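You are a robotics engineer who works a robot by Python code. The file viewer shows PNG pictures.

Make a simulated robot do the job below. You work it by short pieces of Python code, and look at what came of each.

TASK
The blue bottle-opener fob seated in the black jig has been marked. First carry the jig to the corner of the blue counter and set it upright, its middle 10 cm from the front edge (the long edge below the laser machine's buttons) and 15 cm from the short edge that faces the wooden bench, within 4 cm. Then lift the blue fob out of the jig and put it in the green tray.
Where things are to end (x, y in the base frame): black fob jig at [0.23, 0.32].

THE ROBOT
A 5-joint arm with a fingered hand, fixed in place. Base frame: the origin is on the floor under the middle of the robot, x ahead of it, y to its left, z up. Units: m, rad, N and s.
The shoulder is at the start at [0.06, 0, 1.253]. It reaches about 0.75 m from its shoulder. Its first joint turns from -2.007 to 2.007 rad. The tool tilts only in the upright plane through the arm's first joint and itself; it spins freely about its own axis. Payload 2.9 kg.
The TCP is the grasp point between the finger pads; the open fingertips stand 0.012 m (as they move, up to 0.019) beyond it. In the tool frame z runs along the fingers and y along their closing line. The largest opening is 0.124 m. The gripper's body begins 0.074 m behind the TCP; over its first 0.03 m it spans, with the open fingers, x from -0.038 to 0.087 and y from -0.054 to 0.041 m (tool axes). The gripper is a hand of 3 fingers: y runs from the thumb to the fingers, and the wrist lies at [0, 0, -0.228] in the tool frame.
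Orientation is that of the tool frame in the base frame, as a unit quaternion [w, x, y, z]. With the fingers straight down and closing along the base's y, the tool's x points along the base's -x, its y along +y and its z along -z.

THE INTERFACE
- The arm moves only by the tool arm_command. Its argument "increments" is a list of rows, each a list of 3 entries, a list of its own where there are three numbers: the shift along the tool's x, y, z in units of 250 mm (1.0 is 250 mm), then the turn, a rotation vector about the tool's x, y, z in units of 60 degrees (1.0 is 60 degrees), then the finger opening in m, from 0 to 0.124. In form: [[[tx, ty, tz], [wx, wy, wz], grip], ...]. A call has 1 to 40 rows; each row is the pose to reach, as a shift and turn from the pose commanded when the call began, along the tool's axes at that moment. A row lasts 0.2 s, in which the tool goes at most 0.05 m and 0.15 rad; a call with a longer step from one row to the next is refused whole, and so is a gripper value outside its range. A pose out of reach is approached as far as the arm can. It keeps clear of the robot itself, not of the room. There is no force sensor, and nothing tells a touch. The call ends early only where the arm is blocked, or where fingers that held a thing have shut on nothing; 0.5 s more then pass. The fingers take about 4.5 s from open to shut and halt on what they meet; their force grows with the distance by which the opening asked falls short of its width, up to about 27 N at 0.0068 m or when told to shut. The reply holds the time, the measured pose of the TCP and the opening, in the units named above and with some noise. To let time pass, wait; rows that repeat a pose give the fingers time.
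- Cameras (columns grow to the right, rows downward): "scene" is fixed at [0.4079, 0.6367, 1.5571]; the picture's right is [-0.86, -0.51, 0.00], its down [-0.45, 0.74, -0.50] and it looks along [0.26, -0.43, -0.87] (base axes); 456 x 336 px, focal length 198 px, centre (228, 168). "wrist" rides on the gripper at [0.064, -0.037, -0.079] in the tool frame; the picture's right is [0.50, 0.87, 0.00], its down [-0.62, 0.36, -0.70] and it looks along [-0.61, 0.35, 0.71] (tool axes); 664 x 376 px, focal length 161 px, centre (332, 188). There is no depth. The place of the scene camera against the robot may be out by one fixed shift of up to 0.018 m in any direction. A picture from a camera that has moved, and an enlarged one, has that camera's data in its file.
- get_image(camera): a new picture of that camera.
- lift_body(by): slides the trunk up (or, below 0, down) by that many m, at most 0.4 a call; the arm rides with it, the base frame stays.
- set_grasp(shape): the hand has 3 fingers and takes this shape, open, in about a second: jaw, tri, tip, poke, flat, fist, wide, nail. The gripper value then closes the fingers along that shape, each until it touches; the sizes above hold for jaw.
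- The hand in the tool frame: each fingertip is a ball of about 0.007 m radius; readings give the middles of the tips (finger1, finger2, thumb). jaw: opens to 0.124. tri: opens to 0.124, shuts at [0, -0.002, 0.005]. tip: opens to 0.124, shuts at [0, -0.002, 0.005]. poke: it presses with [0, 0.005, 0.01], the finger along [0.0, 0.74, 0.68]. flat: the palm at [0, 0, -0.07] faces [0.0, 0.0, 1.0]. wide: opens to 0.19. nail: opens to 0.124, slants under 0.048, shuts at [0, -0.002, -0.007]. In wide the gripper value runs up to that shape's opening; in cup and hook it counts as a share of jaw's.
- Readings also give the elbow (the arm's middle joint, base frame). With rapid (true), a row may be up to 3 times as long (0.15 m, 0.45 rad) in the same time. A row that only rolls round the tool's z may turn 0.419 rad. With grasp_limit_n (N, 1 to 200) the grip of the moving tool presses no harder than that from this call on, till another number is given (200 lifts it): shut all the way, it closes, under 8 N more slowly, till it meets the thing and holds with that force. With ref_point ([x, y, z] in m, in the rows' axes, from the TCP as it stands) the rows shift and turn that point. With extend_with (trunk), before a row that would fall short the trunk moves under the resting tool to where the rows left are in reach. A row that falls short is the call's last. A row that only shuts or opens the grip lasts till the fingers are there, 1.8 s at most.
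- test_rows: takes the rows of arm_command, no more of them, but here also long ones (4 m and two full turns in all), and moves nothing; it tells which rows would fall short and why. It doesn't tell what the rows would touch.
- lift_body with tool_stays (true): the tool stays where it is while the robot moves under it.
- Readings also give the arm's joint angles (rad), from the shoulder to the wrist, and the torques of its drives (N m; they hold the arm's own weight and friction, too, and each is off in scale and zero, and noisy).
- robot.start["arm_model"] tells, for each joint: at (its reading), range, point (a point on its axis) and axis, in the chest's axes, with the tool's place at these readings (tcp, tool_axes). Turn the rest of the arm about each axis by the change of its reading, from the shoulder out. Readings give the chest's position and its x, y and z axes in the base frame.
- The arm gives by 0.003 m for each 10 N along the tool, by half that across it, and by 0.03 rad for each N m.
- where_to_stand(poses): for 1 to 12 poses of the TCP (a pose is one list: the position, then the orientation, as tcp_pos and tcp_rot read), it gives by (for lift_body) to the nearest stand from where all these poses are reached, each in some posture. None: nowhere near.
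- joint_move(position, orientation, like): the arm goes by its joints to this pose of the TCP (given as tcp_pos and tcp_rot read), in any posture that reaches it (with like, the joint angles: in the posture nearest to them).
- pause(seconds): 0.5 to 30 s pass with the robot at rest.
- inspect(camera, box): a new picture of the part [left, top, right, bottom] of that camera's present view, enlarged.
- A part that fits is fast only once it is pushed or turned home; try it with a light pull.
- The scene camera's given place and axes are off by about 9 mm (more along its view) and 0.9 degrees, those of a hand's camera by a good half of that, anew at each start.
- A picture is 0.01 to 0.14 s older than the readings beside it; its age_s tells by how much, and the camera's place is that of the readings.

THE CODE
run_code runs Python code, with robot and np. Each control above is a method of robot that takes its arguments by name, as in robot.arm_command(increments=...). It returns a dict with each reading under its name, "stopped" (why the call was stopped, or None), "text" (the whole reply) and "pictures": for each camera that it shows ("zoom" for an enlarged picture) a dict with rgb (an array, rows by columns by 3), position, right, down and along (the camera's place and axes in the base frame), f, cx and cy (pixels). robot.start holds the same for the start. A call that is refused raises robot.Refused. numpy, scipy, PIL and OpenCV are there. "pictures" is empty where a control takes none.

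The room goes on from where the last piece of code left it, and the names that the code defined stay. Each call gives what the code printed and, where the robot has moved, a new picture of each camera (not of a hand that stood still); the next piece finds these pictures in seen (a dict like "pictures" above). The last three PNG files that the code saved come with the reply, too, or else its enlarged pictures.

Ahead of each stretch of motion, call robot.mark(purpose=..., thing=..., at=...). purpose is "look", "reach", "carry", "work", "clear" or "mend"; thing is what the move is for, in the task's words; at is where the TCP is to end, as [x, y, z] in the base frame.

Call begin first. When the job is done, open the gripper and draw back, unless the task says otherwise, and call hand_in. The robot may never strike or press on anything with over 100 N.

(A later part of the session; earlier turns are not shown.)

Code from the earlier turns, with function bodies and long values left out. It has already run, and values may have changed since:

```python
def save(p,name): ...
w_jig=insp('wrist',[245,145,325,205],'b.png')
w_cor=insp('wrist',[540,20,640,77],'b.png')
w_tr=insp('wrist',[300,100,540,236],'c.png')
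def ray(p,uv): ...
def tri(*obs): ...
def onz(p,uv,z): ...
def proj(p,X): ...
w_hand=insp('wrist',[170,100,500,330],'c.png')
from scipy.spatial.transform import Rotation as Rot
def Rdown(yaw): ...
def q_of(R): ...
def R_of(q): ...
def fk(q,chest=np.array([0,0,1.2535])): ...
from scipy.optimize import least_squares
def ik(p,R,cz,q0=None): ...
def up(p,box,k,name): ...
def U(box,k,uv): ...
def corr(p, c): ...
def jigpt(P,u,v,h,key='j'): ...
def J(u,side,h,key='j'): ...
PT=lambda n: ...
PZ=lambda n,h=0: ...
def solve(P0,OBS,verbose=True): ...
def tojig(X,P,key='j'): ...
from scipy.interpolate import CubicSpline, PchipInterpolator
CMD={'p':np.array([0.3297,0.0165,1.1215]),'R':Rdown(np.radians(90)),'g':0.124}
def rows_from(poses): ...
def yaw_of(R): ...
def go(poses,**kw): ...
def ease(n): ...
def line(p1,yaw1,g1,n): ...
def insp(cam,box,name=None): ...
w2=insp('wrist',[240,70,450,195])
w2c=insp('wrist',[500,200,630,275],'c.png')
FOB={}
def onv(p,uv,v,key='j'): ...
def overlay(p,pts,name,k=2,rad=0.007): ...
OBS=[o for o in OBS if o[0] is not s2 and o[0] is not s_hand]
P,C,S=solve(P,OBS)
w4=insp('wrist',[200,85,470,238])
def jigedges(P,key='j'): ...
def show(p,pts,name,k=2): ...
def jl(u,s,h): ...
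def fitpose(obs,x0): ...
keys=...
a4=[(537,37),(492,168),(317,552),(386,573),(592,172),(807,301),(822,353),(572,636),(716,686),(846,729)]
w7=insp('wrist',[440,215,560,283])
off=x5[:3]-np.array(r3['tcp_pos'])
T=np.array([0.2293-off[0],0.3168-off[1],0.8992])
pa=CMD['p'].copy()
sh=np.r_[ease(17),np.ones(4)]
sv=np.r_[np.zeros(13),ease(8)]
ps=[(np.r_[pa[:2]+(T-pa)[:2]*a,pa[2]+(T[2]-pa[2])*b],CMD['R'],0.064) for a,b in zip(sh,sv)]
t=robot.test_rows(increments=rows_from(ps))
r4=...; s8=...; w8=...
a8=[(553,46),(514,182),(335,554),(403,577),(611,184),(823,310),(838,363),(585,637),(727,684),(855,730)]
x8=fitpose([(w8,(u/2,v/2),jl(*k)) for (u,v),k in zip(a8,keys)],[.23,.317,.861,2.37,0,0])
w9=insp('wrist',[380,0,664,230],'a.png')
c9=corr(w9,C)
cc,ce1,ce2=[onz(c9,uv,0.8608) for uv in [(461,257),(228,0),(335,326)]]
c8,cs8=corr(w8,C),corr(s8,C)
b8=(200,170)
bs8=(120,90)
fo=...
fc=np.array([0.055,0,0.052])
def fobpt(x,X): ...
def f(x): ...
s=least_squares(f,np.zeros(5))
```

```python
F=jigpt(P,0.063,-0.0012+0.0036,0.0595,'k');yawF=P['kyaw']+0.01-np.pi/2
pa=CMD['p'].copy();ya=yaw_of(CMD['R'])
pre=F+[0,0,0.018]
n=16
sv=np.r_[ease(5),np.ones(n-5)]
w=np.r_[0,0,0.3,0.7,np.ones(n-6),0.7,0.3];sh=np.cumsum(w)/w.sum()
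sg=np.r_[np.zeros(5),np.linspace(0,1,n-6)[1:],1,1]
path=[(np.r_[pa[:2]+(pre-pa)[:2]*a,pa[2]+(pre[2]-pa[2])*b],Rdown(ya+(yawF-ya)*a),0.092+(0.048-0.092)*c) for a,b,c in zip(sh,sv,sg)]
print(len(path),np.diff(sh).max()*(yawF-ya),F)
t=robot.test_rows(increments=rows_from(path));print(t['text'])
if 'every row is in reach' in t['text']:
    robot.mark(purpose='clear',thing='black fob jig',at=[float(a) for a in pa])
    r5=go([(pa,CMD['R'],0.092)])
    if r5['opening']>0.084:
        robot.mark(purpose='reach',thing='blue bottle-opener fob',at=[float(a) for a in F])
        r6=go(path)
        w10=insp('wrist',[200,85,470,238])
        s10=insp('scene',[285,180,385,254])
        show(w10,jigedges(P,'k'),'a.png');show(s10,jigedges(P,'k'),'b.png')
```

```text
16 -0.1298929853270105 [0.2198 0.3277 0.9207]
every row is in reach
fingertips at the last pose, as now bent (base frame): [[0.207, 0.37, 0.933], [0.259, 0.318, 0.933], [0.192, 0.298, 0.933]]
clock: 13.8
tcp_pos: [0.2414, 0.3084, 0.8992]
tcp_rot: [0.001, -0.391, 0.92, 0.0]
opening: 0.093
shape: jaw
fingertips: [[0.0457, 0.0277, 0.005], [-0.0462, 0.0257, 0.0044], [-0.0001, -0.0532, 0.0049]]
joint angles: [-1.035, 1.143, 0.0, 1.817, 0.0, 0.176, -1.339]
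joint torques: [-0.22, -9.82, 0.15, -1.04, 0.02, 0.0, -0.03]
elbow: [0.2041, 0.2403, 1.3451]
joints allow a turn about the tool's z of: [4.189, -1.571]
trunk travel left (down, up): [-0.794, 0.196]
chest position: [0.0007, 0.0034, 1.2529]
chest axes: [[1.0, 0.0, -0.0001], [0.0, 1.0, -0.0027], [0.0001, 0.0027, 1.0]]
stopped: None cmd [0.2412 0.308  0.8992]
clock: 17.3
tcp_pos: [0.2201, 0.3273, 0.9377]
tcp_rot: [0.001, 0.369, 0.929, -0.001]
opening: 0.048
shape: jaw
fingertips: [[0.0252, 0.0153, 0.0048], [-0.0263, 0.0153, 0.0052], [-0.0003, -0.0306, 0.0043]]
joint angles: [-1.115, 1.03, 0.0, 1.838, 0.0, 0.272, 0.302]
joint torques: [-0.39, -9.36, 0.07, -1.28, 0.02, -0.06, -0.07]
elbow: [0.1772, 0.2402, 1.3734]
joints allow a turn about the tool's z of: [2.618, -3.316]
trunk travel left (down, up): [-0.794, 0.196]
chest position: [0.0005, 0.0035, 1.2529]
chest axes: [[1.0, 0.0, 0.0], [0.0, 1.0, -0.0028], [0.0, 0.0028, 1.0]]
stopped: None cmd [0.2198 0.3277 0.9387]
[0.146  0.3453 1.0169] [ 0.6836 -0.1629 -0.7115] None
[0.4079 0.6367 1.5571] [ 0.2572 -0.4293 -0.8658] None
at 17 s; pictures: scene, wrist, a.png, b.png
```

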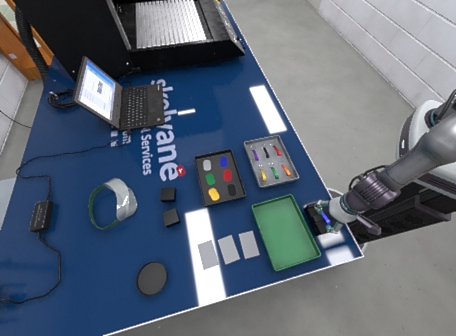

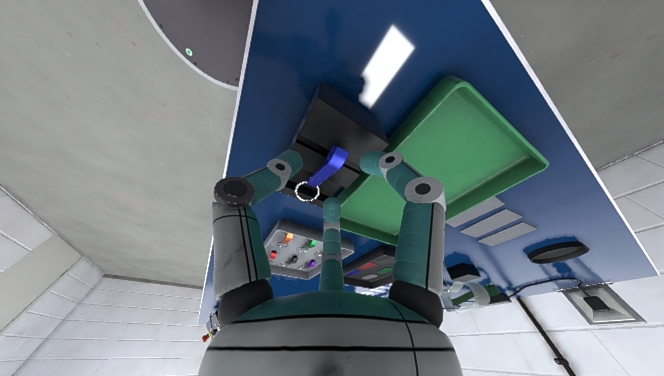

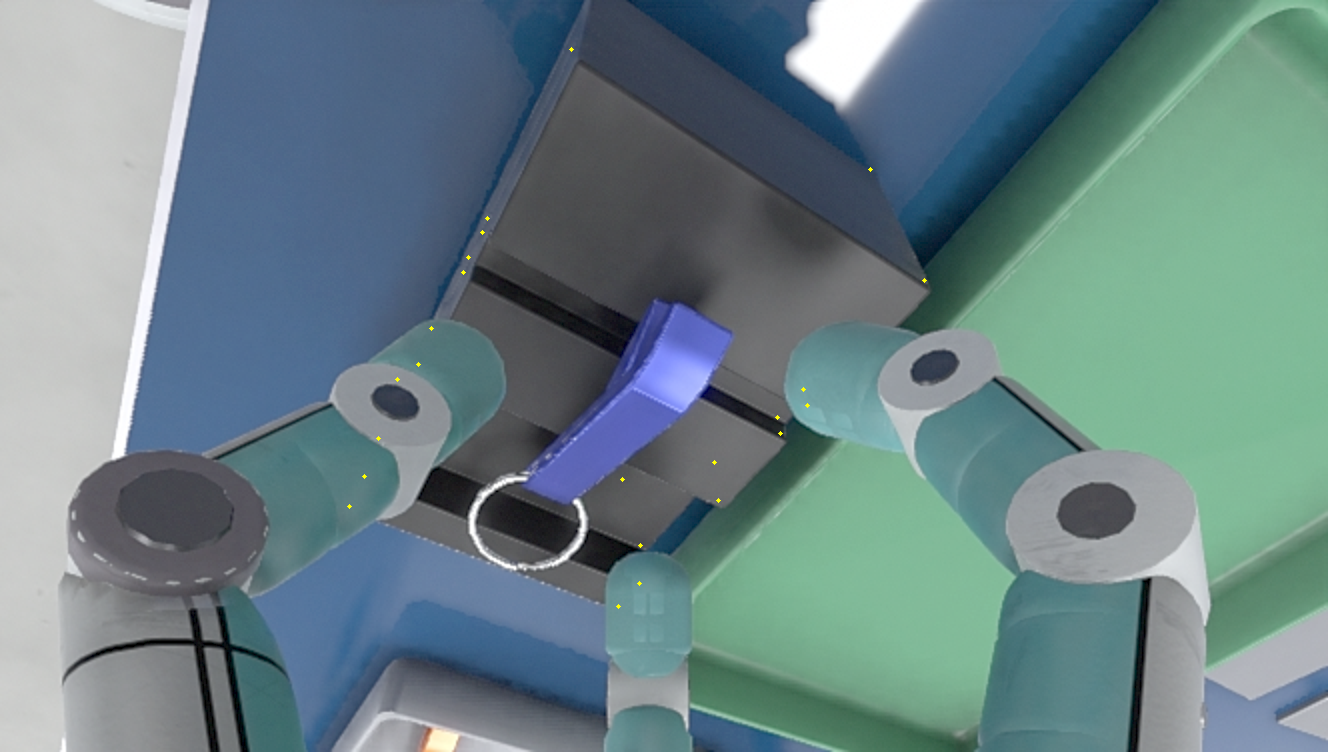

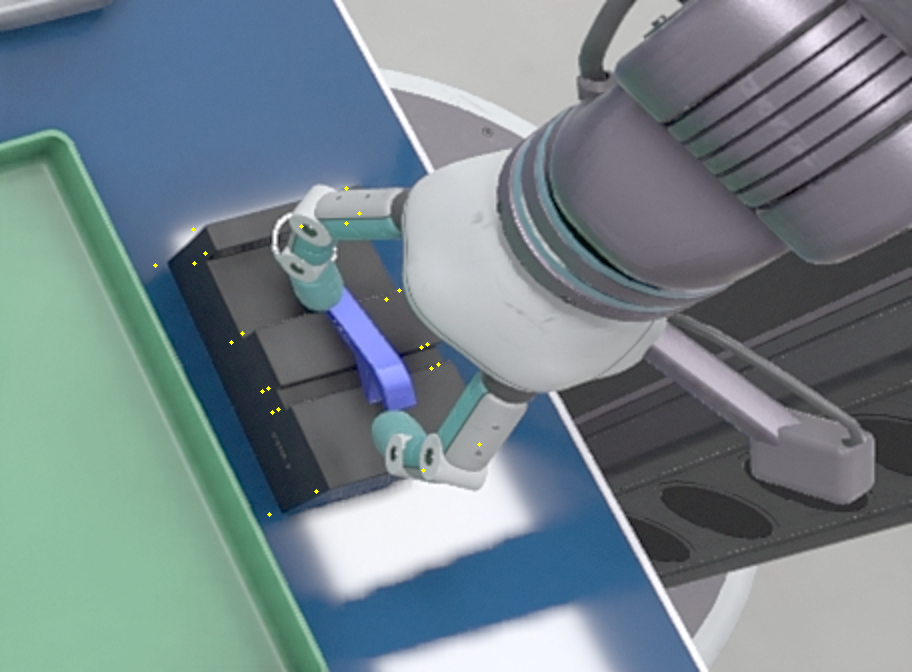

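```python
up(w10,(200,130,460,330),5,'a.png')
up(s10,(70,80,280,270),5,'b.png')
```

```text
at 17 s; pictures: a.png, b.png
```

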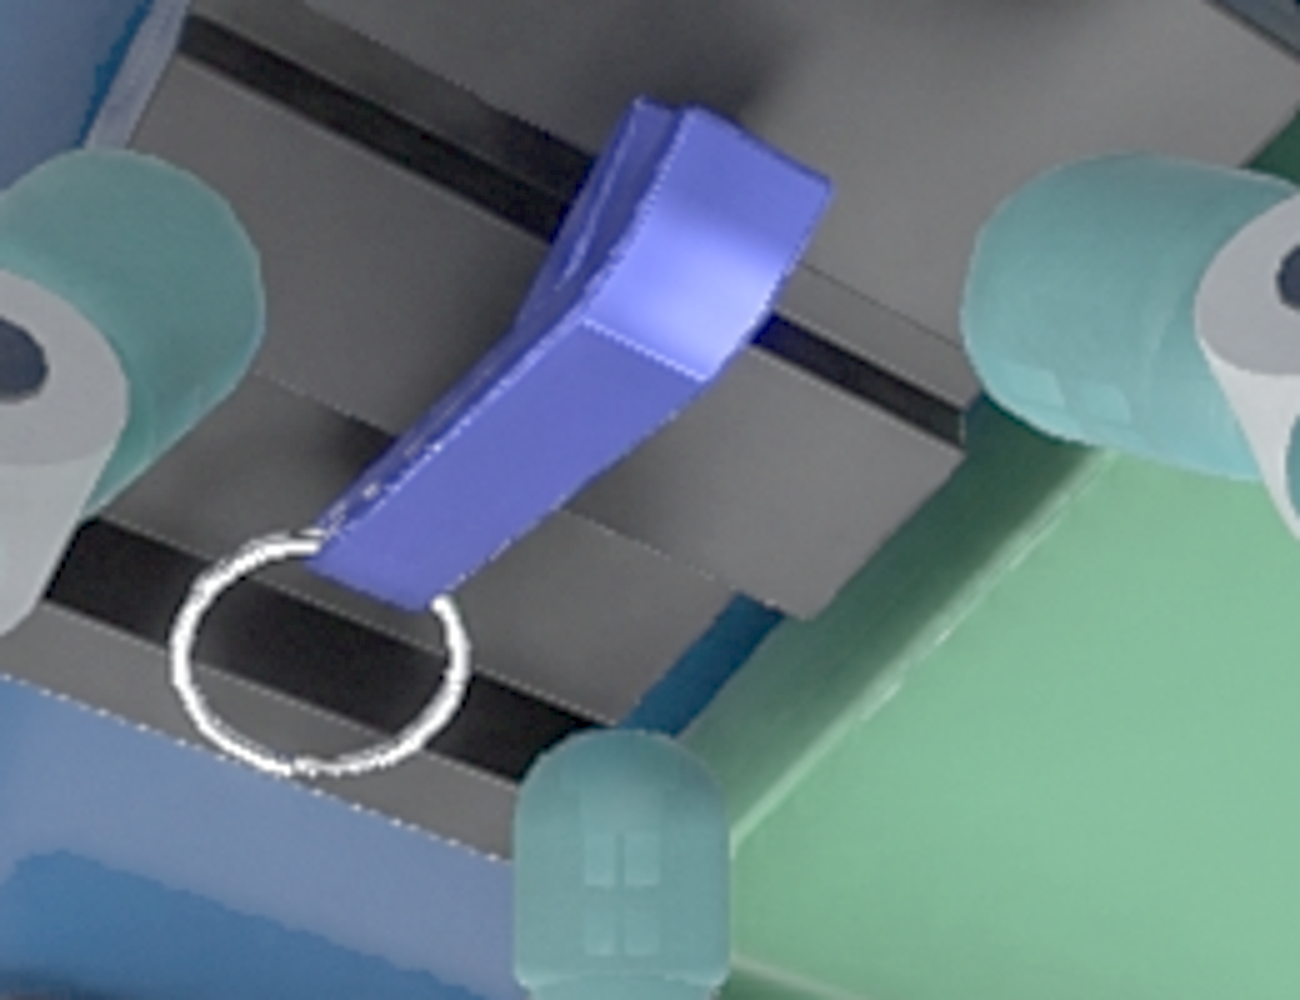

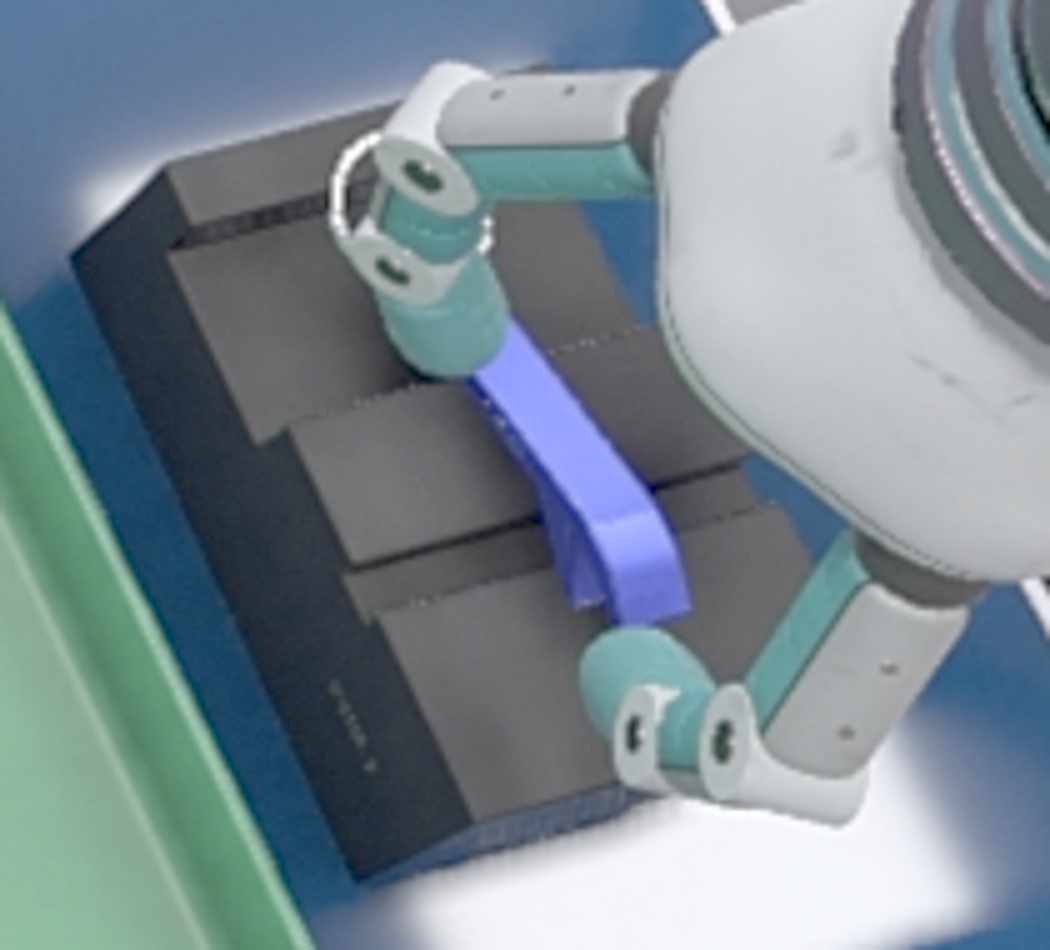

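```python
OB2=list(OBS)
for (u,v),k in zip(a4,keys): OB2.append((w4,(u/2,v/2),J(*k),1.5))
for (u,v),k in zip(a8,keys): OB2.append((w8,(u/2,v/2),J(*k,'k'),1.5))
b10=(200,130);bs10=(70,80)
for (u,v),k in [((577,61),('L',-1,'H')),((931,289),('L',1,'H'))]: OB2.append((w10,(u/2,v/2),J(*k,'k'),1.))
for uv,k in [((180,52),('u3',-1,'H')),((965,456),('u3',1,'H')),((805,620),('u2',1,'H')),((617,724),('u1',1,'h1'))]: OB2.append((w10,U(b10,5,uv),J(*k,'k'),1.))
for uv,k in [((68,260),(0,1,0)),((165,166),(0,1,'H')),((357,884),('L',1,0)),((473,819),('L',1,'H')),((289,428),('u2',1,'H')),((355,564),('u3',1,'H')),((378,616),('u4',1,'H')),((257,445),('u2',1,'h1')),((168,253),('u1',1,'h1'))]: OB2.append((s10,U(bs10,5,uv),J(*k,'k'),.7))
OB2.append((s8,U(bs8,6,(763,782)),J('L',-1,'H','k'),.7))
OB2.append((w9,(461,257),PZ('c'),1.5))
P2=dict(P)
fobobs={'tn':[(w8,U(b8,4,(390,196))),(w10,U(b10,5,(308,568)))],
 'tf':[(w8,U(b8,4,(320,295))),(w10,U(b10,5,(418,612))),(s8,U(bs8,6,(175,257)))],
 'kn':[(w8,U(b8,4,(953,632))),(w10,U(b10,5,(581,320))),(s10,U(bs10,5,(657,503)))],
 'kf':[(w8,U(b8,4,(862,700))),(w10,U(b10,5,(706,381))),(s10,U(bs10,5,(592,525)))],
 'en':[(w8,U(b8,4,(1092,635))),(w10,U(b10,5,(692,107))),(s10,U(bs10,5,(691,611)))],
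 'ef':[(w10,U(b10,5,(834,184))),(s8,U(bs8,6,(449,697)))]}
for n,l in fobobs.items():
    P2.update({'f'+n+'x':.22,'f'+n+'y':.32,'f'+n+'z':.92})
    for p,uv in l: OB2.append((p,uv,PT('f'+n),.8))
grp={}
for i,l in enumerate([(w_jig,w_cor,w_tr,w_hand),(w2,w2c),(w4,),(w8,w9),(w10,)]):
    for p in l: grp[id(p)]=i
p6=np.array(r6['tcp_pos']);R6=R_of(r6['tcp_rot'])
tip6=np.array([[0.026,0.0152,0.005],[-0.0263,0.0152,0.005],[0,-0.0306,0.0047]])
tipobs=[(w10,U(b10,5,(1105,298)),0,2),(w10,U(b10,5,(623,836)),1,1.5),(w10,U(b10,5,(122,297)),2,2),(s10,U(bs10,5,(632,676)),0,1),(s10,U(bs10,5,(450,328)),1,1)]
def solve2(P0,OBS):
    ks=list(P0);nk=len(ks)
    def un(x): return dict(zip(ks,x[:nk])),{'s':x[nk:nk+6],'w':x[nk+6:nk+12]},x[nk+12:].reshape(-1,6)
    def cam(p,c,D):
        q=corr(p,c)
        if id(p) in grp:
            d=D[grp[id(p)]];q['position']=q['position']+d[:3];r=Rot.from_rotvec(d[3:]).as_matrix()
            for k in('right','down','along'): q[k]=r@q[k]
        return q
    def f(x):
        P,c,D=un(x);r=[];cache={}
        for p,uv,fn,s in OBS:
            if id(p) not in cache: cache[id(p)]=cam(p,c,D) if p is not w_hand else corr(p,c)
            r+=list((proj(cache[id(p)],fn(P))-uv)/s)
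        for p,uv,i,s in tipobs:
            if p is w10: r+=list((proj(corr(p,c),p6+R6@tip6[i])-uv)/s)
            else: r+=list((proj(corr(p,c),p6+D[4,:3]+R6@tip6[i])-uv)/s)
        r+=list(c['s'][:3]/.015)+list(c['s'][3:]/.015)+list(c['w'][:3]/.006)+list(c['w'][3:]/.009)+list((D/[.001,.001,.001,.002,.002,.002]).ravel())
        return np.array(r)
    s=least_squares(f,np.r_[[P0[k] for k in ks],np.zeros(12+30)],x_scale=0.01)
    return un(s.x)+(s,)
P2,C2,D2,S2=solve2(P2,OB2)
print({k:round(float(v),4) for k,v in P2.items() if k[0] not in 'tf'});print(C2);print(D2);print('rms',np.sqrt(np.mean(S2.fun**2)));print(S2.fun[-130:].round(1))
print('tcp in jig',tojig(p6+D2[4,:3],P2,'k'),'cmd',tojig(CMD['p'],P2,'k'),np.degrees(yaw_of(R6)))
for n in fobobs: print(n,tojig(PT('f'+n)(P2),P2,'k'),R6.T@(PT('f'+n)(P2)-p6-D2[4,:3]))
```

```text
{'jx': 0.5573, 'jy': 0.0093, 'jyaw': 2.3588, 'zt': 0.8614, 'L': 0.1004, 'W': 0.0647, 'H': 0.0449, 'u1': 0.0102, 'u2': 0.0416, 'u3': 0.0626, 'u4': 0.0705, 'h1': 0.0331, 'h2': 0.0399, 'cx': 0.0582, 'cy': 0.3561, 'gx': 0.1888, 'gy': 0.4334, 'gz': 0.8845, 'kx': 0.2281, 'ky': 0.3173, 'kyaw': 2.3626}
{'s': array([-0.0044, -0.0039, -0.0147, -0.0108,  0.0034,  0.0035]), 'w': array([-0.0003,  0.0012, -0.0077, -0.0035,  0.0005,  0.0005])}
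[[ 0.0003  0.001   0.0002  0.0018  0.0006  0.0011]
 [-0.0007 -0.002   0.0008 -0.001  -0.0002 -0.0003]
 [ 0.0006 -0.0005  0.0005  0.0002 -0.0001 -0.0005]
 [-0.0001 -0.0009  0.0011  0.0009 -0.001   0.0007]
 [-0.0012  0.0002  0.     -0.0002  0.0004 -0.0008]]
rms 0.5278918231177812
[-0.7 -0.1 -0.1 -0.6  0.  -0.8 -0.1  0.6 -0.1  1.2 -0.5  0.3  1.1  0.5
 -0.3 -0.  -0.6  0.4  0.2 -0.9  0.8 -0.7 -0.4  0.5  0.1 -0.6  0.1  0.2
 -0.4 -1.   1.1  0.4  0.  -0.4 -0.2 -0.2  0.4 -0.   0.8  0.9 -0.   0.1
 -0.8  0.5 -0.3 -0.  -0.5  0.5 -0.6 -0.9 -0.2  0.2 -0.7  0.1 -0.4  1.2
  0.4  0.1 -0.5  0.2 -1.3  0.9  0.5 -0.5  0.5  0.6  0.  -0.3  0.2 -0.1
  0.2  0.  -0.2 -0.4  0.2 -0.2  0.1 -0.6 -1.6  1.1 -0.2 -1.5  2.2  1.1
 -0.2  0.3 -0.8 -0.8 -0.3 -0.3 -1.  -0.7  0.2  0.2 -0.   0.2 -1.3 -0.4
  0.1  0.1  0.3  1.   0.2  0.9  0.3  0.6 -0.7 -2.   0.8 -0.5 -0.1 -0.1
  0.6 -0.5  0.5  0.1 -0.1 -0.2 -0.1 -0.9  1.1  0.4 -0.5  0.4 -1.2  0.2
  0.  -0.1  0.2 -0.4]
tcp in jig [0.0639 0.0007 0.0763] cmd [0.0634 0.0015 0.0773] 46.673836847866305
tn [ 0.0232 -0.0053  0.0427] [-0.0404 -0.0069  0.0337]
tf [0.0232 0.0049 0.0429] [-0.0407  0.0032  0.0335]
kn [ 0.0681 -0.0051  0.061 ] [ 0.0044 -0.0057  0.0153]
kf [0.0682 0.0045 0.061 ] [0.0042 0.0039 0.0153]
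en [ 0.0823 -0.0056  0.0565] [ 0.0186 -0.0058  0.0198]
ef [0.0823 0.0048 0.0564] [0.0184 0.0045 0.0199]
at 17 s; pictures: none, as the robot has not moved
```

```python
P,C=P2,C2
F=jigpt(P,0.0645,0.0037,0.0598,'k');yawF=P['kyaw']-np.pi/2;print(F)
robot.mark(purpose='reach',thing='blue bottle-opener fob',at=[float(a) for a in F])
ps=line(F,yawF,0.04,3)
ps+=[(F,ps[-1][1],0.005)]
r7=go(ps,grasp_limit_n=8)
w11=insp('wrist',[240,125,430,233])
s11=insp('scene',[290,190,366,246])
show(w11,[],'a.png');show(s11,[],'b.png')
```

```text
[0.2205 0.33   0.9212]
clock: 19.6
tcp_pos: [0.2212, 0.3302, 0.9209]
tcp_rot: [0.0, 0.377, 0.926, -0.003]
opening: 0.0163
shape: jaw
fingertips: [[0.0088, 0.0046, 0.0029], [-0.0078, 0.0047, 0.0025], [-0.0002, -0.0143, 0.0057]]
joint angles: [-1.117, 1.087, 0.0, 1.798, 0.0, 0.258, 0.321]
joint torques: [-0.25, -10.15, 0.09, -1.14, 0.0, 0.06, -0.02]
elbow: [0.184, 0.2464, 1.3588]
joints allow a turn about the tool's z of: [2.618, -3.316]
trunk travel left (down, up): [-0.794, 0.196]
chest position: [0.0006, 0.0035, 1.2529]
chest axes: [[1.0, 0.0, 0.0], [0.0, 1.0, -0.0028], [0.0, 0.0028, 1.0]]
stopped: None cmd [0.2205 0.33   0.9212]
[0.1477 0.349  0.9995] [ 0.6801 -0.1767 -0.7115] None
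[0.4079 0.6367 1.5571] [ 0.2572 -0.4293 -0.8658] None
at 20 s; pictures: scene, wrist, a.png, b.png
```

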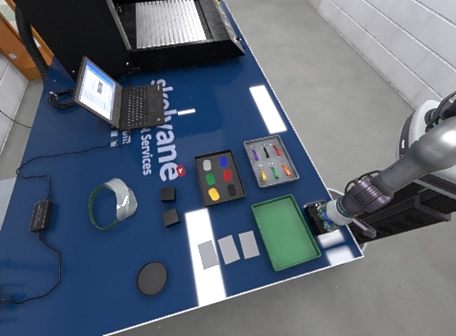

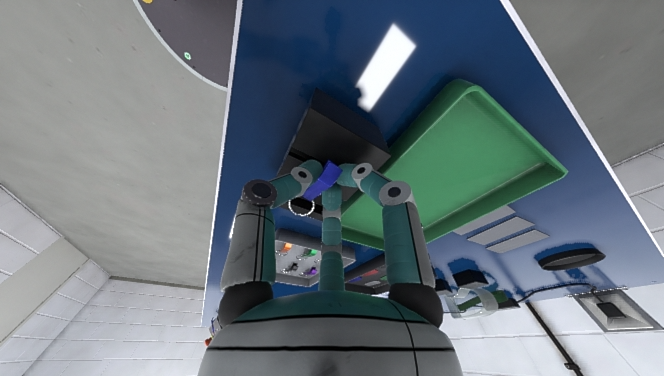

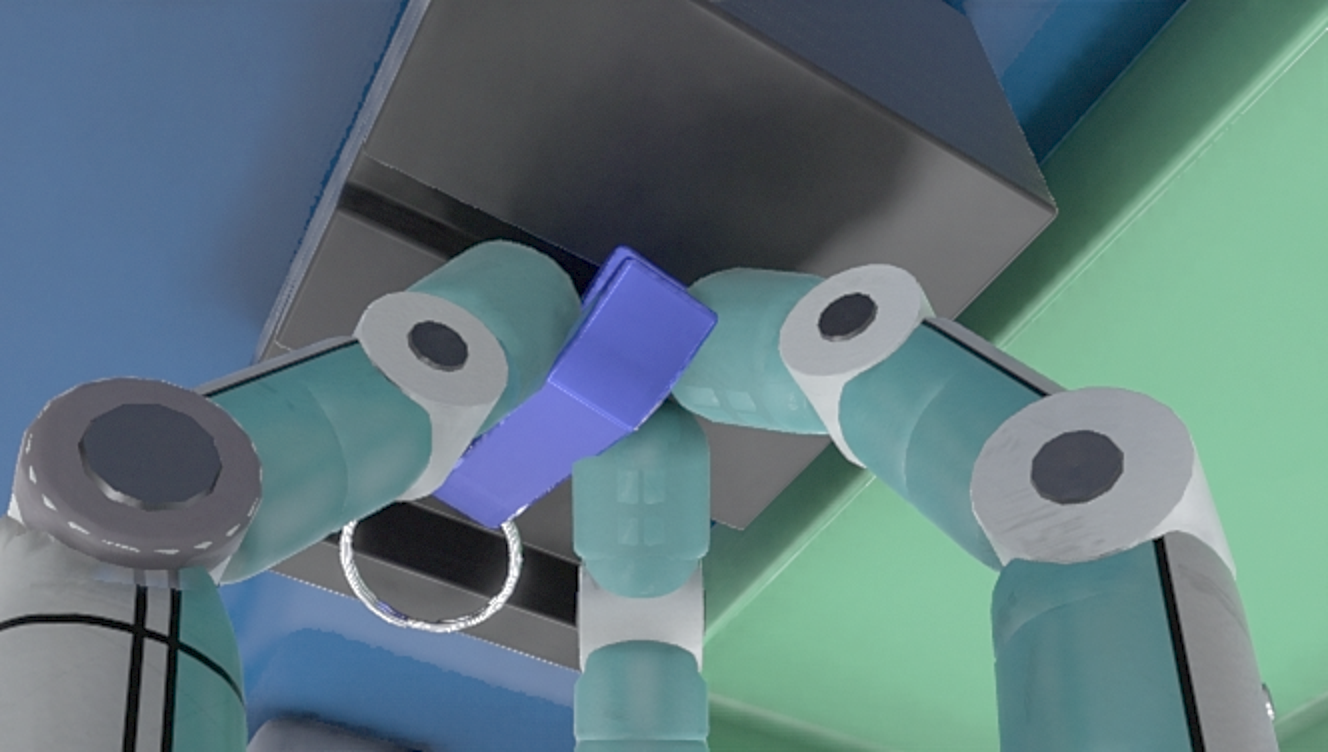

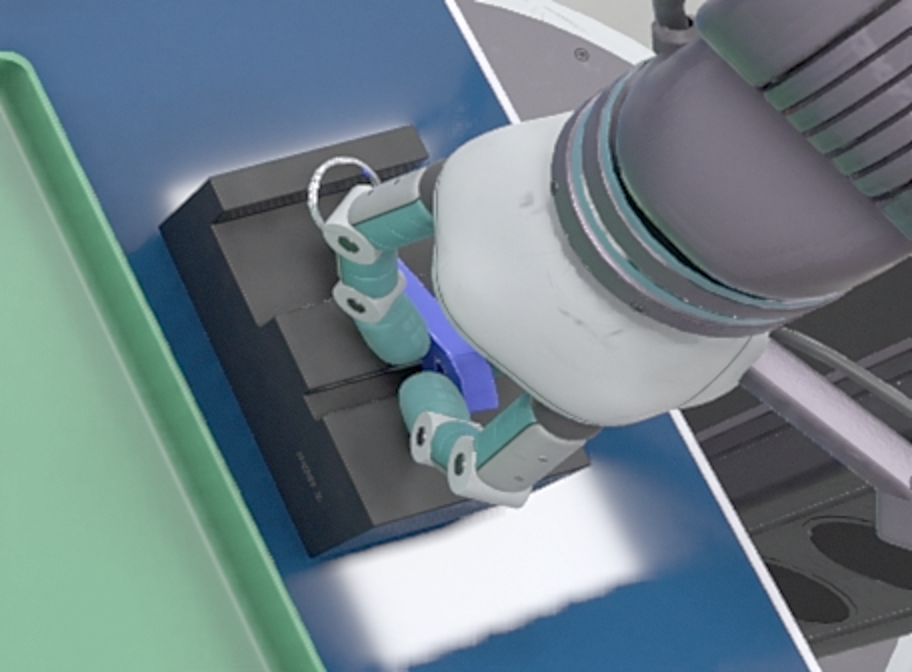

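```python
Dp=jigpt(P,0.072,0.125,0.023,'k');print(Dp)
robot.mark(purpose='carry',thing='blue bottle-opener fob',at=[float(a) for a in Dp])
r8=go(line(F+[0,0,0.024],yawF,0.005,4))
w12=insp('wrist',[240,125,430,233])
s12=insp('scene',[240,185,370,281])
w13=insp('wrist',[330,80,630,250])
show(w12,[],'a.png');show(s12,[Dp-[0,0,0.02]],'b.png');show(w13,[Dp-[0,0,0.02]],'c.png')
```

```text
[0.3004 0.4216 0.8844]
clock: 20.9
tcp_pos: [0.2201, 0.3308, 0.944]
tcp_rot: [0.0, 0.377, 0.926, -0.003]
opening: 0.016
shape: jaw
fingertips: [[0.0088, 0.0046, 0.0029], [-0.0078, 0.0047, 0.0025], [-0.0002, -0.0143, 0.0057]]
joint angles: [-1.114, 1.014, 0.0, 1.826, 0.0, 0.302, 0.318]
joint torques: [-0.41, -10.32, 0.09, -1.14, -0.02, 0.04, 0.03]
elbow: [0.1787, 0.2412, 1.3811]
joints allow a turn about the tool's z of: [2.618, -3.316]
trunk travel left (down, up): [-0.794, 0.196]
chest position: [0.0006, 0.0035, 1.2529]
chest axes: [[1.0, 0.0, 0.0], [0.0, 1.0, -0.0028], [0.0, 0.0028, 1.0]]
stopped: None cmd [0.2205 0.33   0.9452]
[0.1489 0.3492 1.024 ] [ 0.6794 -0.1762 -0.7124] None
[0.4079 0.6367 1.5571] [ 0.2572 -0.4293 -0.8658] None
[0.1489 0.3492 1.024 ] [ 0.6794 -0.1762 -0.7124] None
at 21 s; pictures: scene, wrist, a.png, b.png, c.png
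```

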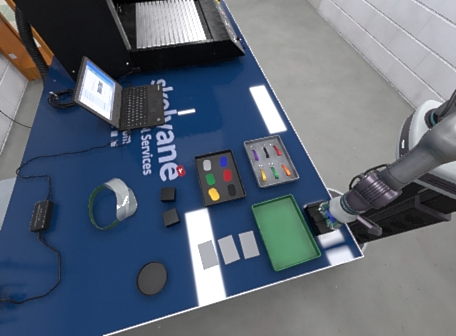

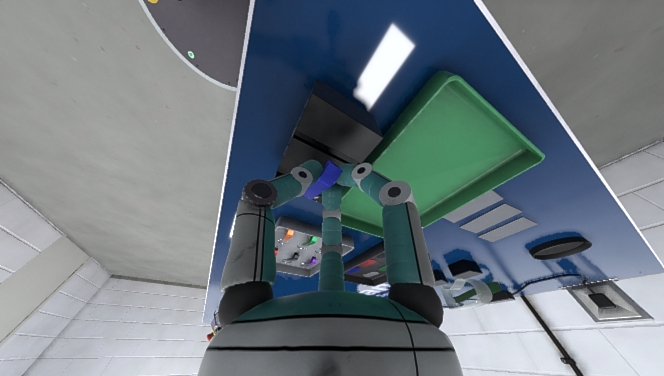

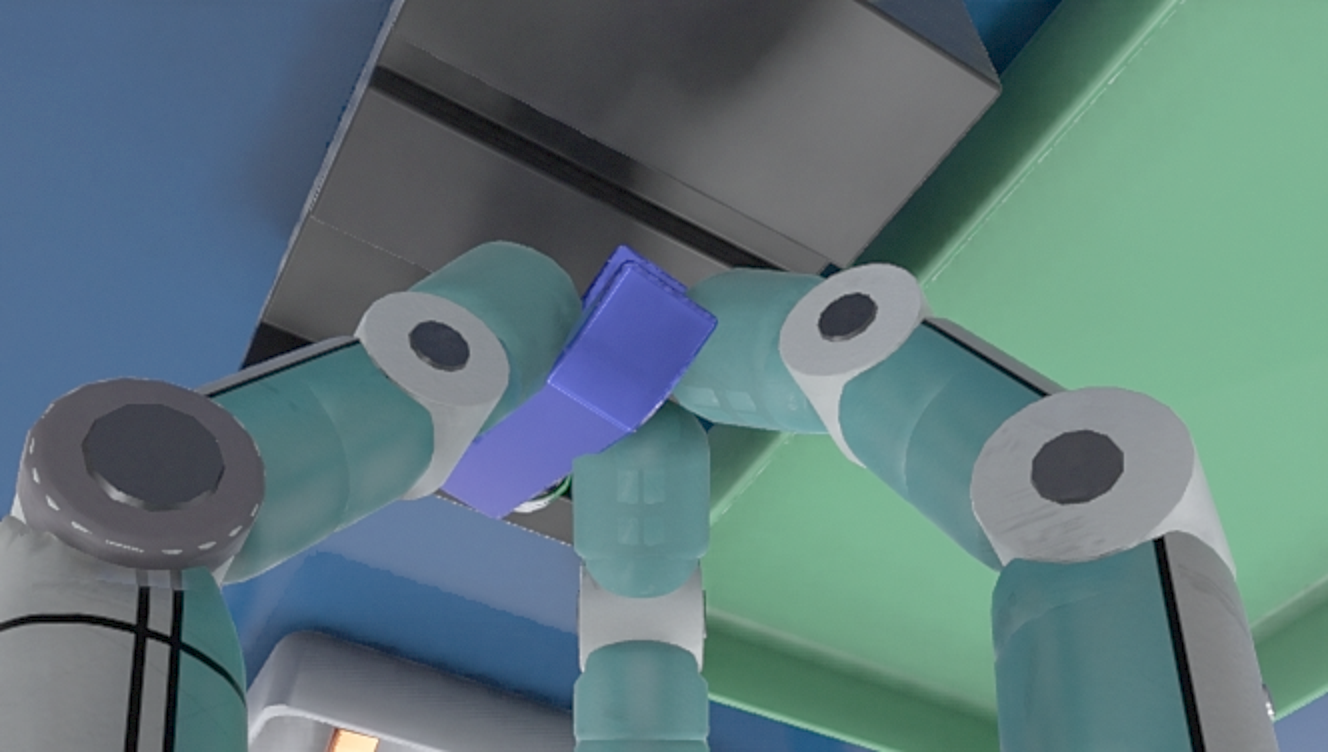

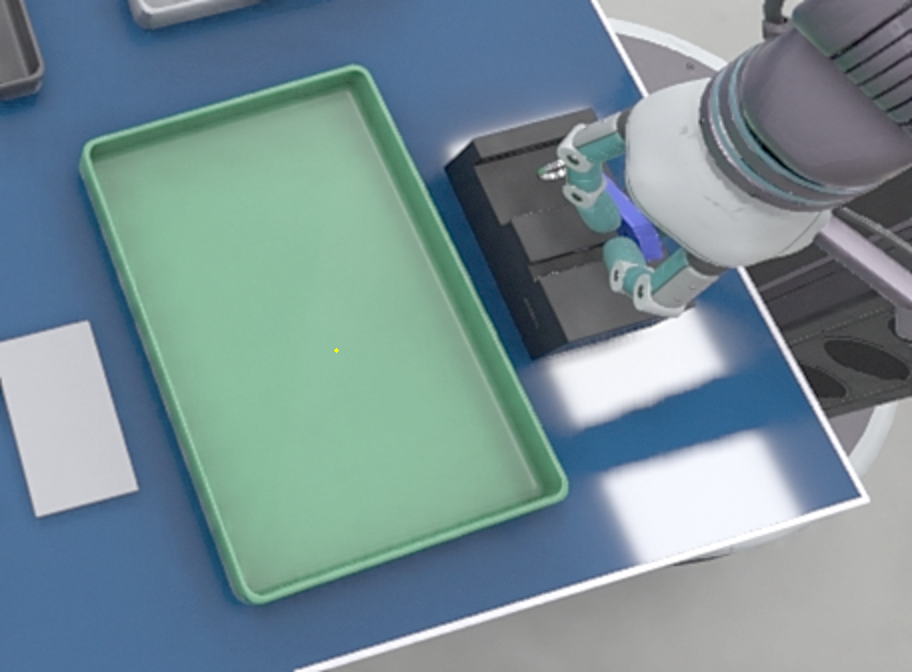

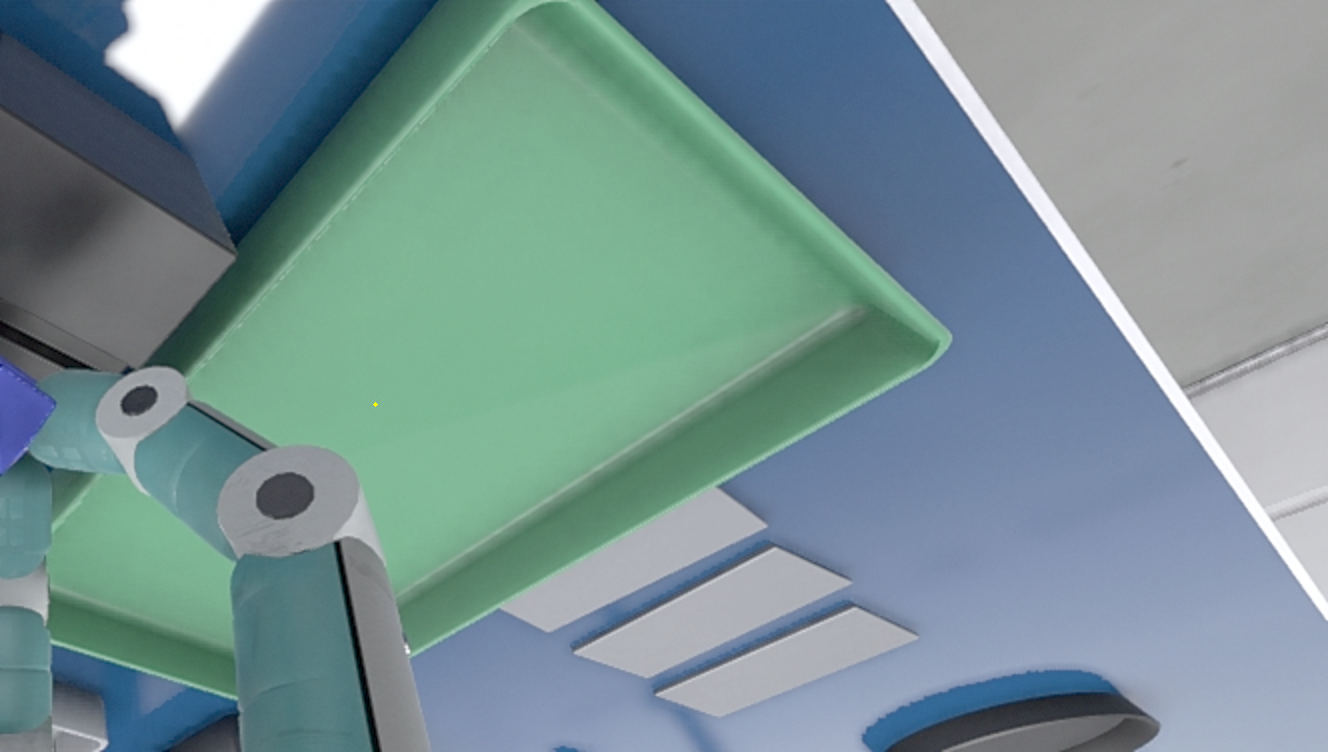

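```python
X,e=tri((corr(w13,C),(517/2,22/2)),(corr(s12,C),(540/2,491/2)));print('tray floor corner',X,e)
a=tojig(CMD['p'],P,'k')
W=np.array([a,[0.062,0.03,0.092],[0.055,0.08,0.092],[0.049,0.118,0.074],[0.051,0.128,0.052],[0.066,0.128,0.038],[0.077,0.128,0.025]])
tk=np.array([0,2.2,4.4,6.6,8.6,10.4,13])
cs_=CubicSpline(tk,W,bc_type='clamped')
pts=cs_(np.arange(1,14));print(pts)
ps=[(jigpt(P,*w,'k'),CMD['R'],0.005) for w in pts]
t=robot.test_rows(increments=rows_from(ps));print(t['text'])
if 'every row is in reach' in t['text'] and X[2]<0.869:
    robot.mark(purpose='carry',thing='blue bottle-opener fob',at=[float(a) for a in ps[-1][0]])
    r9=go(ps)
    w14=insp('wrist',[240,125,430,233])
    s14=insp('scene',[250,200,326,256])
    show(w14,[],'a.png');show(s14,[],'b.png')
```

```text
tray floor corner [0.1985 0.4344 0.8755] [0.0019, 0.0019]
[[0.064  0.01   0.0864]
 [0.0625 0.026  0.0912]
 [0.0597 0.0475 0.0941]
 [0.0564 0.0709 0.0934]
 [0.053  0.0927 0.0886]
 [0.0503 0.1103 0.0802]
 [0.0484 0.1217 0.0695]
 [0.0487 0.1269 0.0582]
 [0.0537 0.1283 0.0484]
 [0.0625 0.1282 0.0408]
 [0.0705 0.1279 0.0337]
 [0.0753 0.1279 0.0276]
 [0.077  0.128  0.025 ]]
every row is in reach
fingertips at the last pose, as now bent (base frame): [[0.296, 0.437, 0.883], [0.308, 0.425, 0.883], [0.289, 0.416, 0.881]]
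at 21 s; pictures: scene, wrist
```

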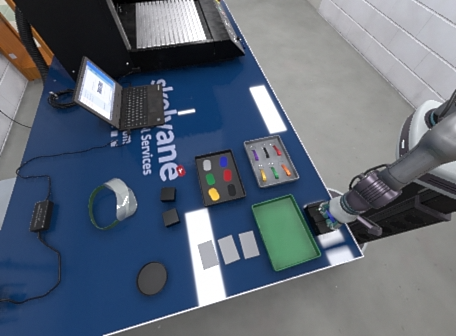

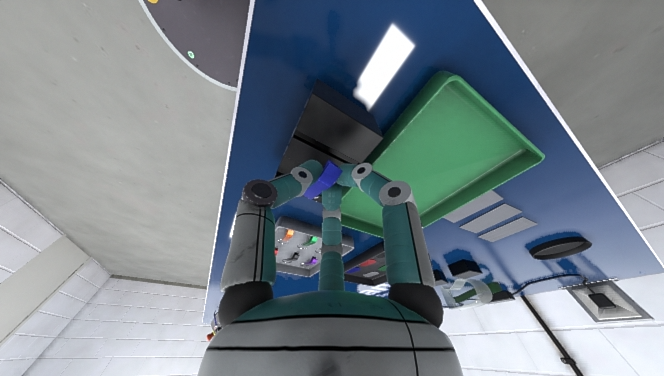

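```python
print(tri((corr(w13,C),(862/2,307/2)),(corr(w7,C),(200/2,646/2)),(corr(w_tr,C),(545,226))))
print(tri((corr(w13,C),(862/2,307/2)),(corr(w7,C),(200/2,646/2))))
print('rim',tri((corr(w13,C),(950/2,343/2)),(corr(s12,C),(247/2,600/2))))
```

```text
(array([0.2952, 0.5412, 0.8645]), [0.0012, 0.0018, 0.001])
(array([0.2956, 0.5409, 0.8641]), [0.0014, 0.0014])
rim (array([0.2964, 0.5467, 0.8834]), [0.0, 0.0])
at 21 s; pictures: none, as the robot has not moved
```

```python
robot.mark(purpose='carry',thing='blue bottle-opener fob',at=[float(a) for a in ps[-1][0]])
r9=go(ps)
w14=insp('wrist',[240,125,430,233])
s14=insp('scene',[250,200,326,256])
show(w14,[],'a.png');show(s14,[],'b.png')
```

```text
clock: 24.0
tcp_pos: [0.3, 0.4253, 0.8887]
tcp_rot: [-0.001, 0.377, 0.926, -0.002]
opening: 0.0164
shape: jaw
fingertips: [[0.0088, 0.0046, 0.0029], [-0.0093, 0.0052, 0.0035], [0.0, -0.0136, 0.0047]]
joint angles: [-1.056, 1.494, 0.0, 0.801, 0.0, 0.848, 0.258]
joint torques: [-0.16, -12.34, 0.19, -2.31, 0.0, -0.09, -0.04]
elbow: [0.2059, 0.254, 1.2438]
joints allow a turn about the tool's z of: [2.618, -3.142]
trunk travel left (down, up): [-0.794, 0.196]
chest position: [0.0009, 0.0038, 1.2529]
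chest axes: [[1.0, 0.0, -0.0002], [0.0, 1.0, -0.003], [0.0002, 0.003, 1.0]]
stopped: None cmd [0.299  0.4273 0.8864]
[0.2277 0.4453 0.9671] [ 0.6792 -0.1763 -0.7125] None
[0.4079 0.6367 1.5571] [ 0.2572 -0.4293 -0.8658] None
at 24 s; pictures: scene, wrist, a.png, b.png
```

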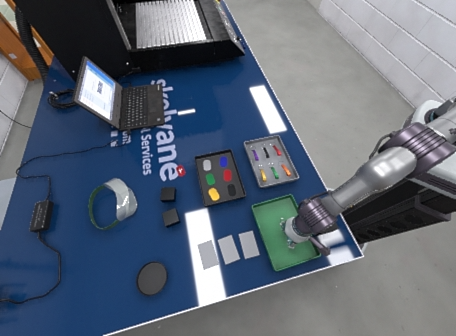

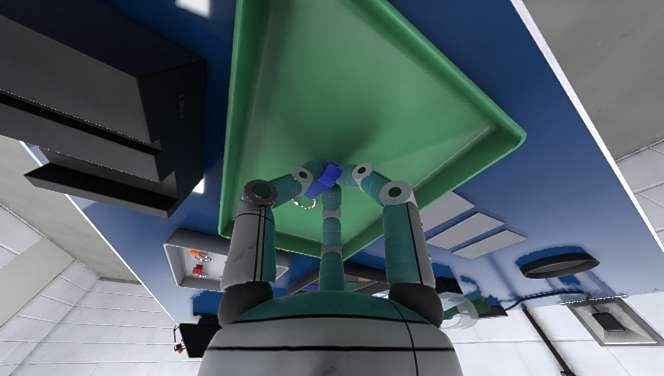

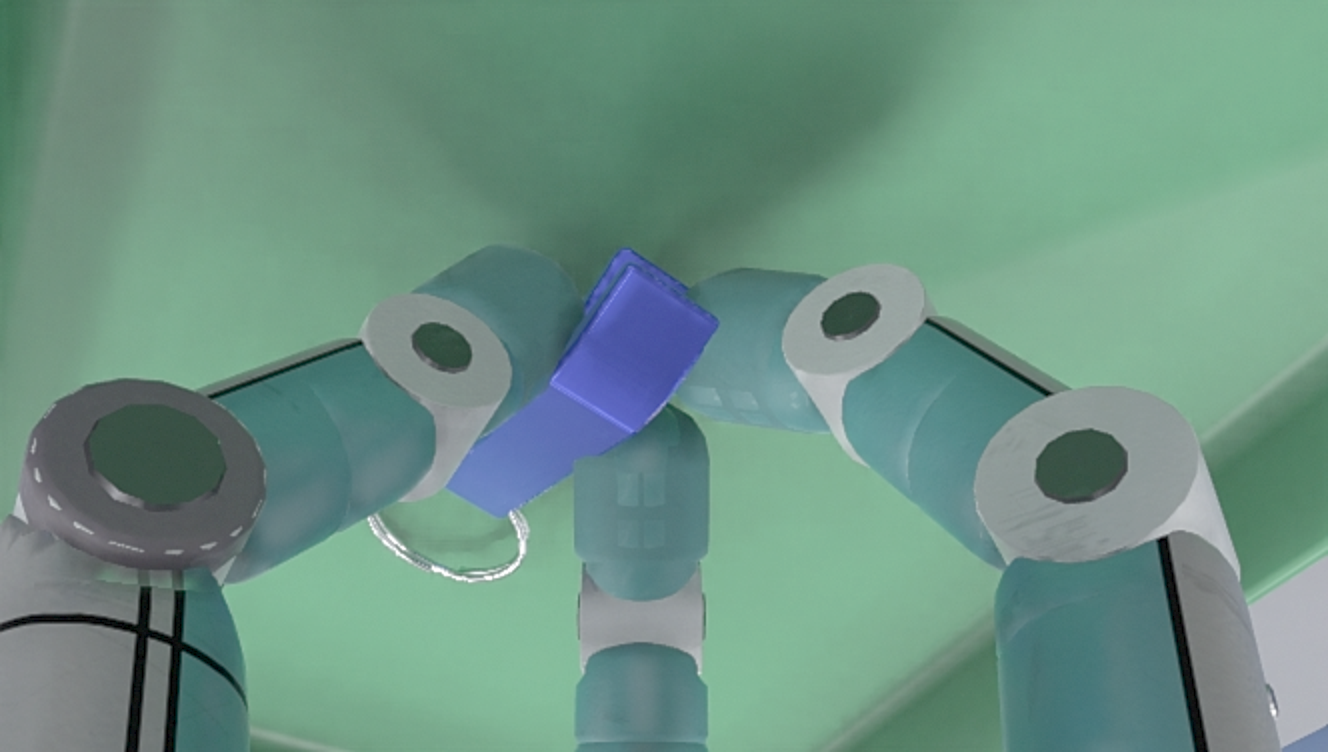

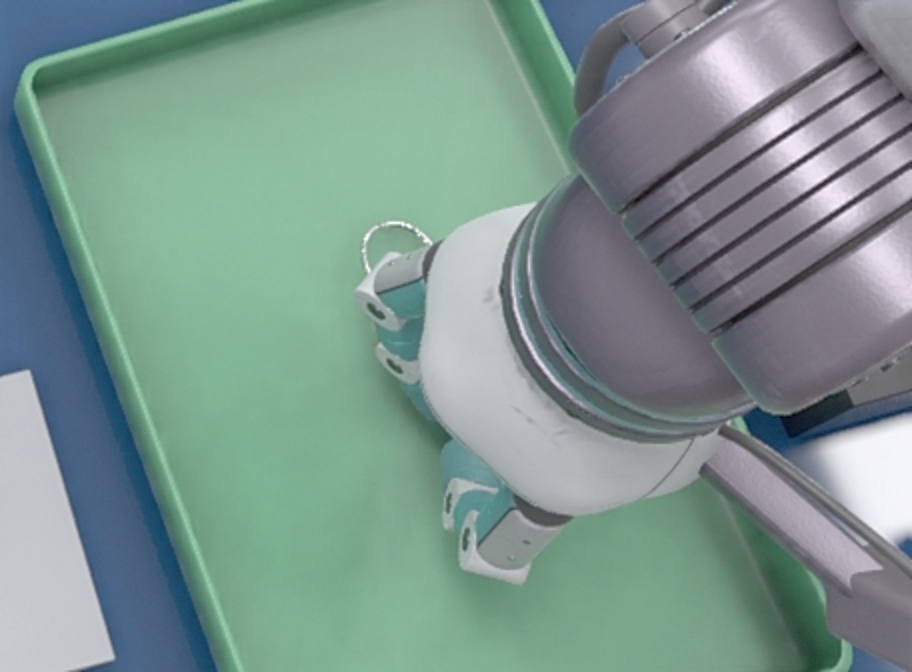

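```python
pa=CMD['p'].copy();Rr=CMD['R']
pl=pa-[0,0,0.004]
pe=pl+[-0.02,-0.035,0.135]
robot.mark(purpose='clear',thing='blue bottle-opener fob',at=[float(a) for a in pe])
ps=[(pa-[0,0,0.003],Rr,0.010),(pl,Rr,0.016),(pl,Rr,0.042)]
for s in ease(8):
    ps.append((np.r_[pl[:2]+(pe-pl)[:2]*s**2,pl[2]+(pe[2]-pl[2])*s],Rr,0.042+0.04*s))
r10=go(ps)
w15=insp('wrist',[100,20,500,246])
s15=insp('scene',[240,185,370,281])
show(w15,jigedges(P,'k'),'a.png');show(s15,jigedges(P,'k'),'b.png')
s16=insp('scene',[180,90,380,290],'c.png')
```

```text
clock: 27.4
tcp_pos: [0.2786, 0.3921, 1.0168]
tcp_rot: [0.001, 0.377, 0.926, -0.001]
opening: 0.0805
shape: jaw
fingertips: [[0.0414, 0.0239, 0.0054], [-0.0412, 0.0243, 0.005], [0.0003, -0.0482, 0.005]]
joint angles: [-1.059, 1.0, 0.0, 1.365, 0.0, 0.777, 0.262]
joint torques: [-0.63, -10.53, 0.0, -2.52, 0.02, 0.0, 0.0]
elbow: [0.1893, 0.2293, 1.3844]
joints allow a turn about the tool's z of: [2.618, -3.142]
trunk travel left (down, up): [-0.794, 0.196]
chest position: [0.0008, 0.0035, 1.2529]
chest axes: [[1.0, 0.0, -0.0001], [0.0, 1.0, -0.0028], [0.0001, 0.0028, 1.0]]
stopped: None cmd [0.279  0.3923 1.0174]
[0.2058 0.412  1.0953] [ 0.6782 -0.1757 -0.7136] None
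[0.4079 0.6367 1.5571] [ 0.2572 -0.4293 -0.8658] None
[0.4079 0.6367 1.5571] [ 0.2572 -0.4293 -0.8658] None
at 27 s; pictures: scene, wrist, a.png, b.png, c.png
```

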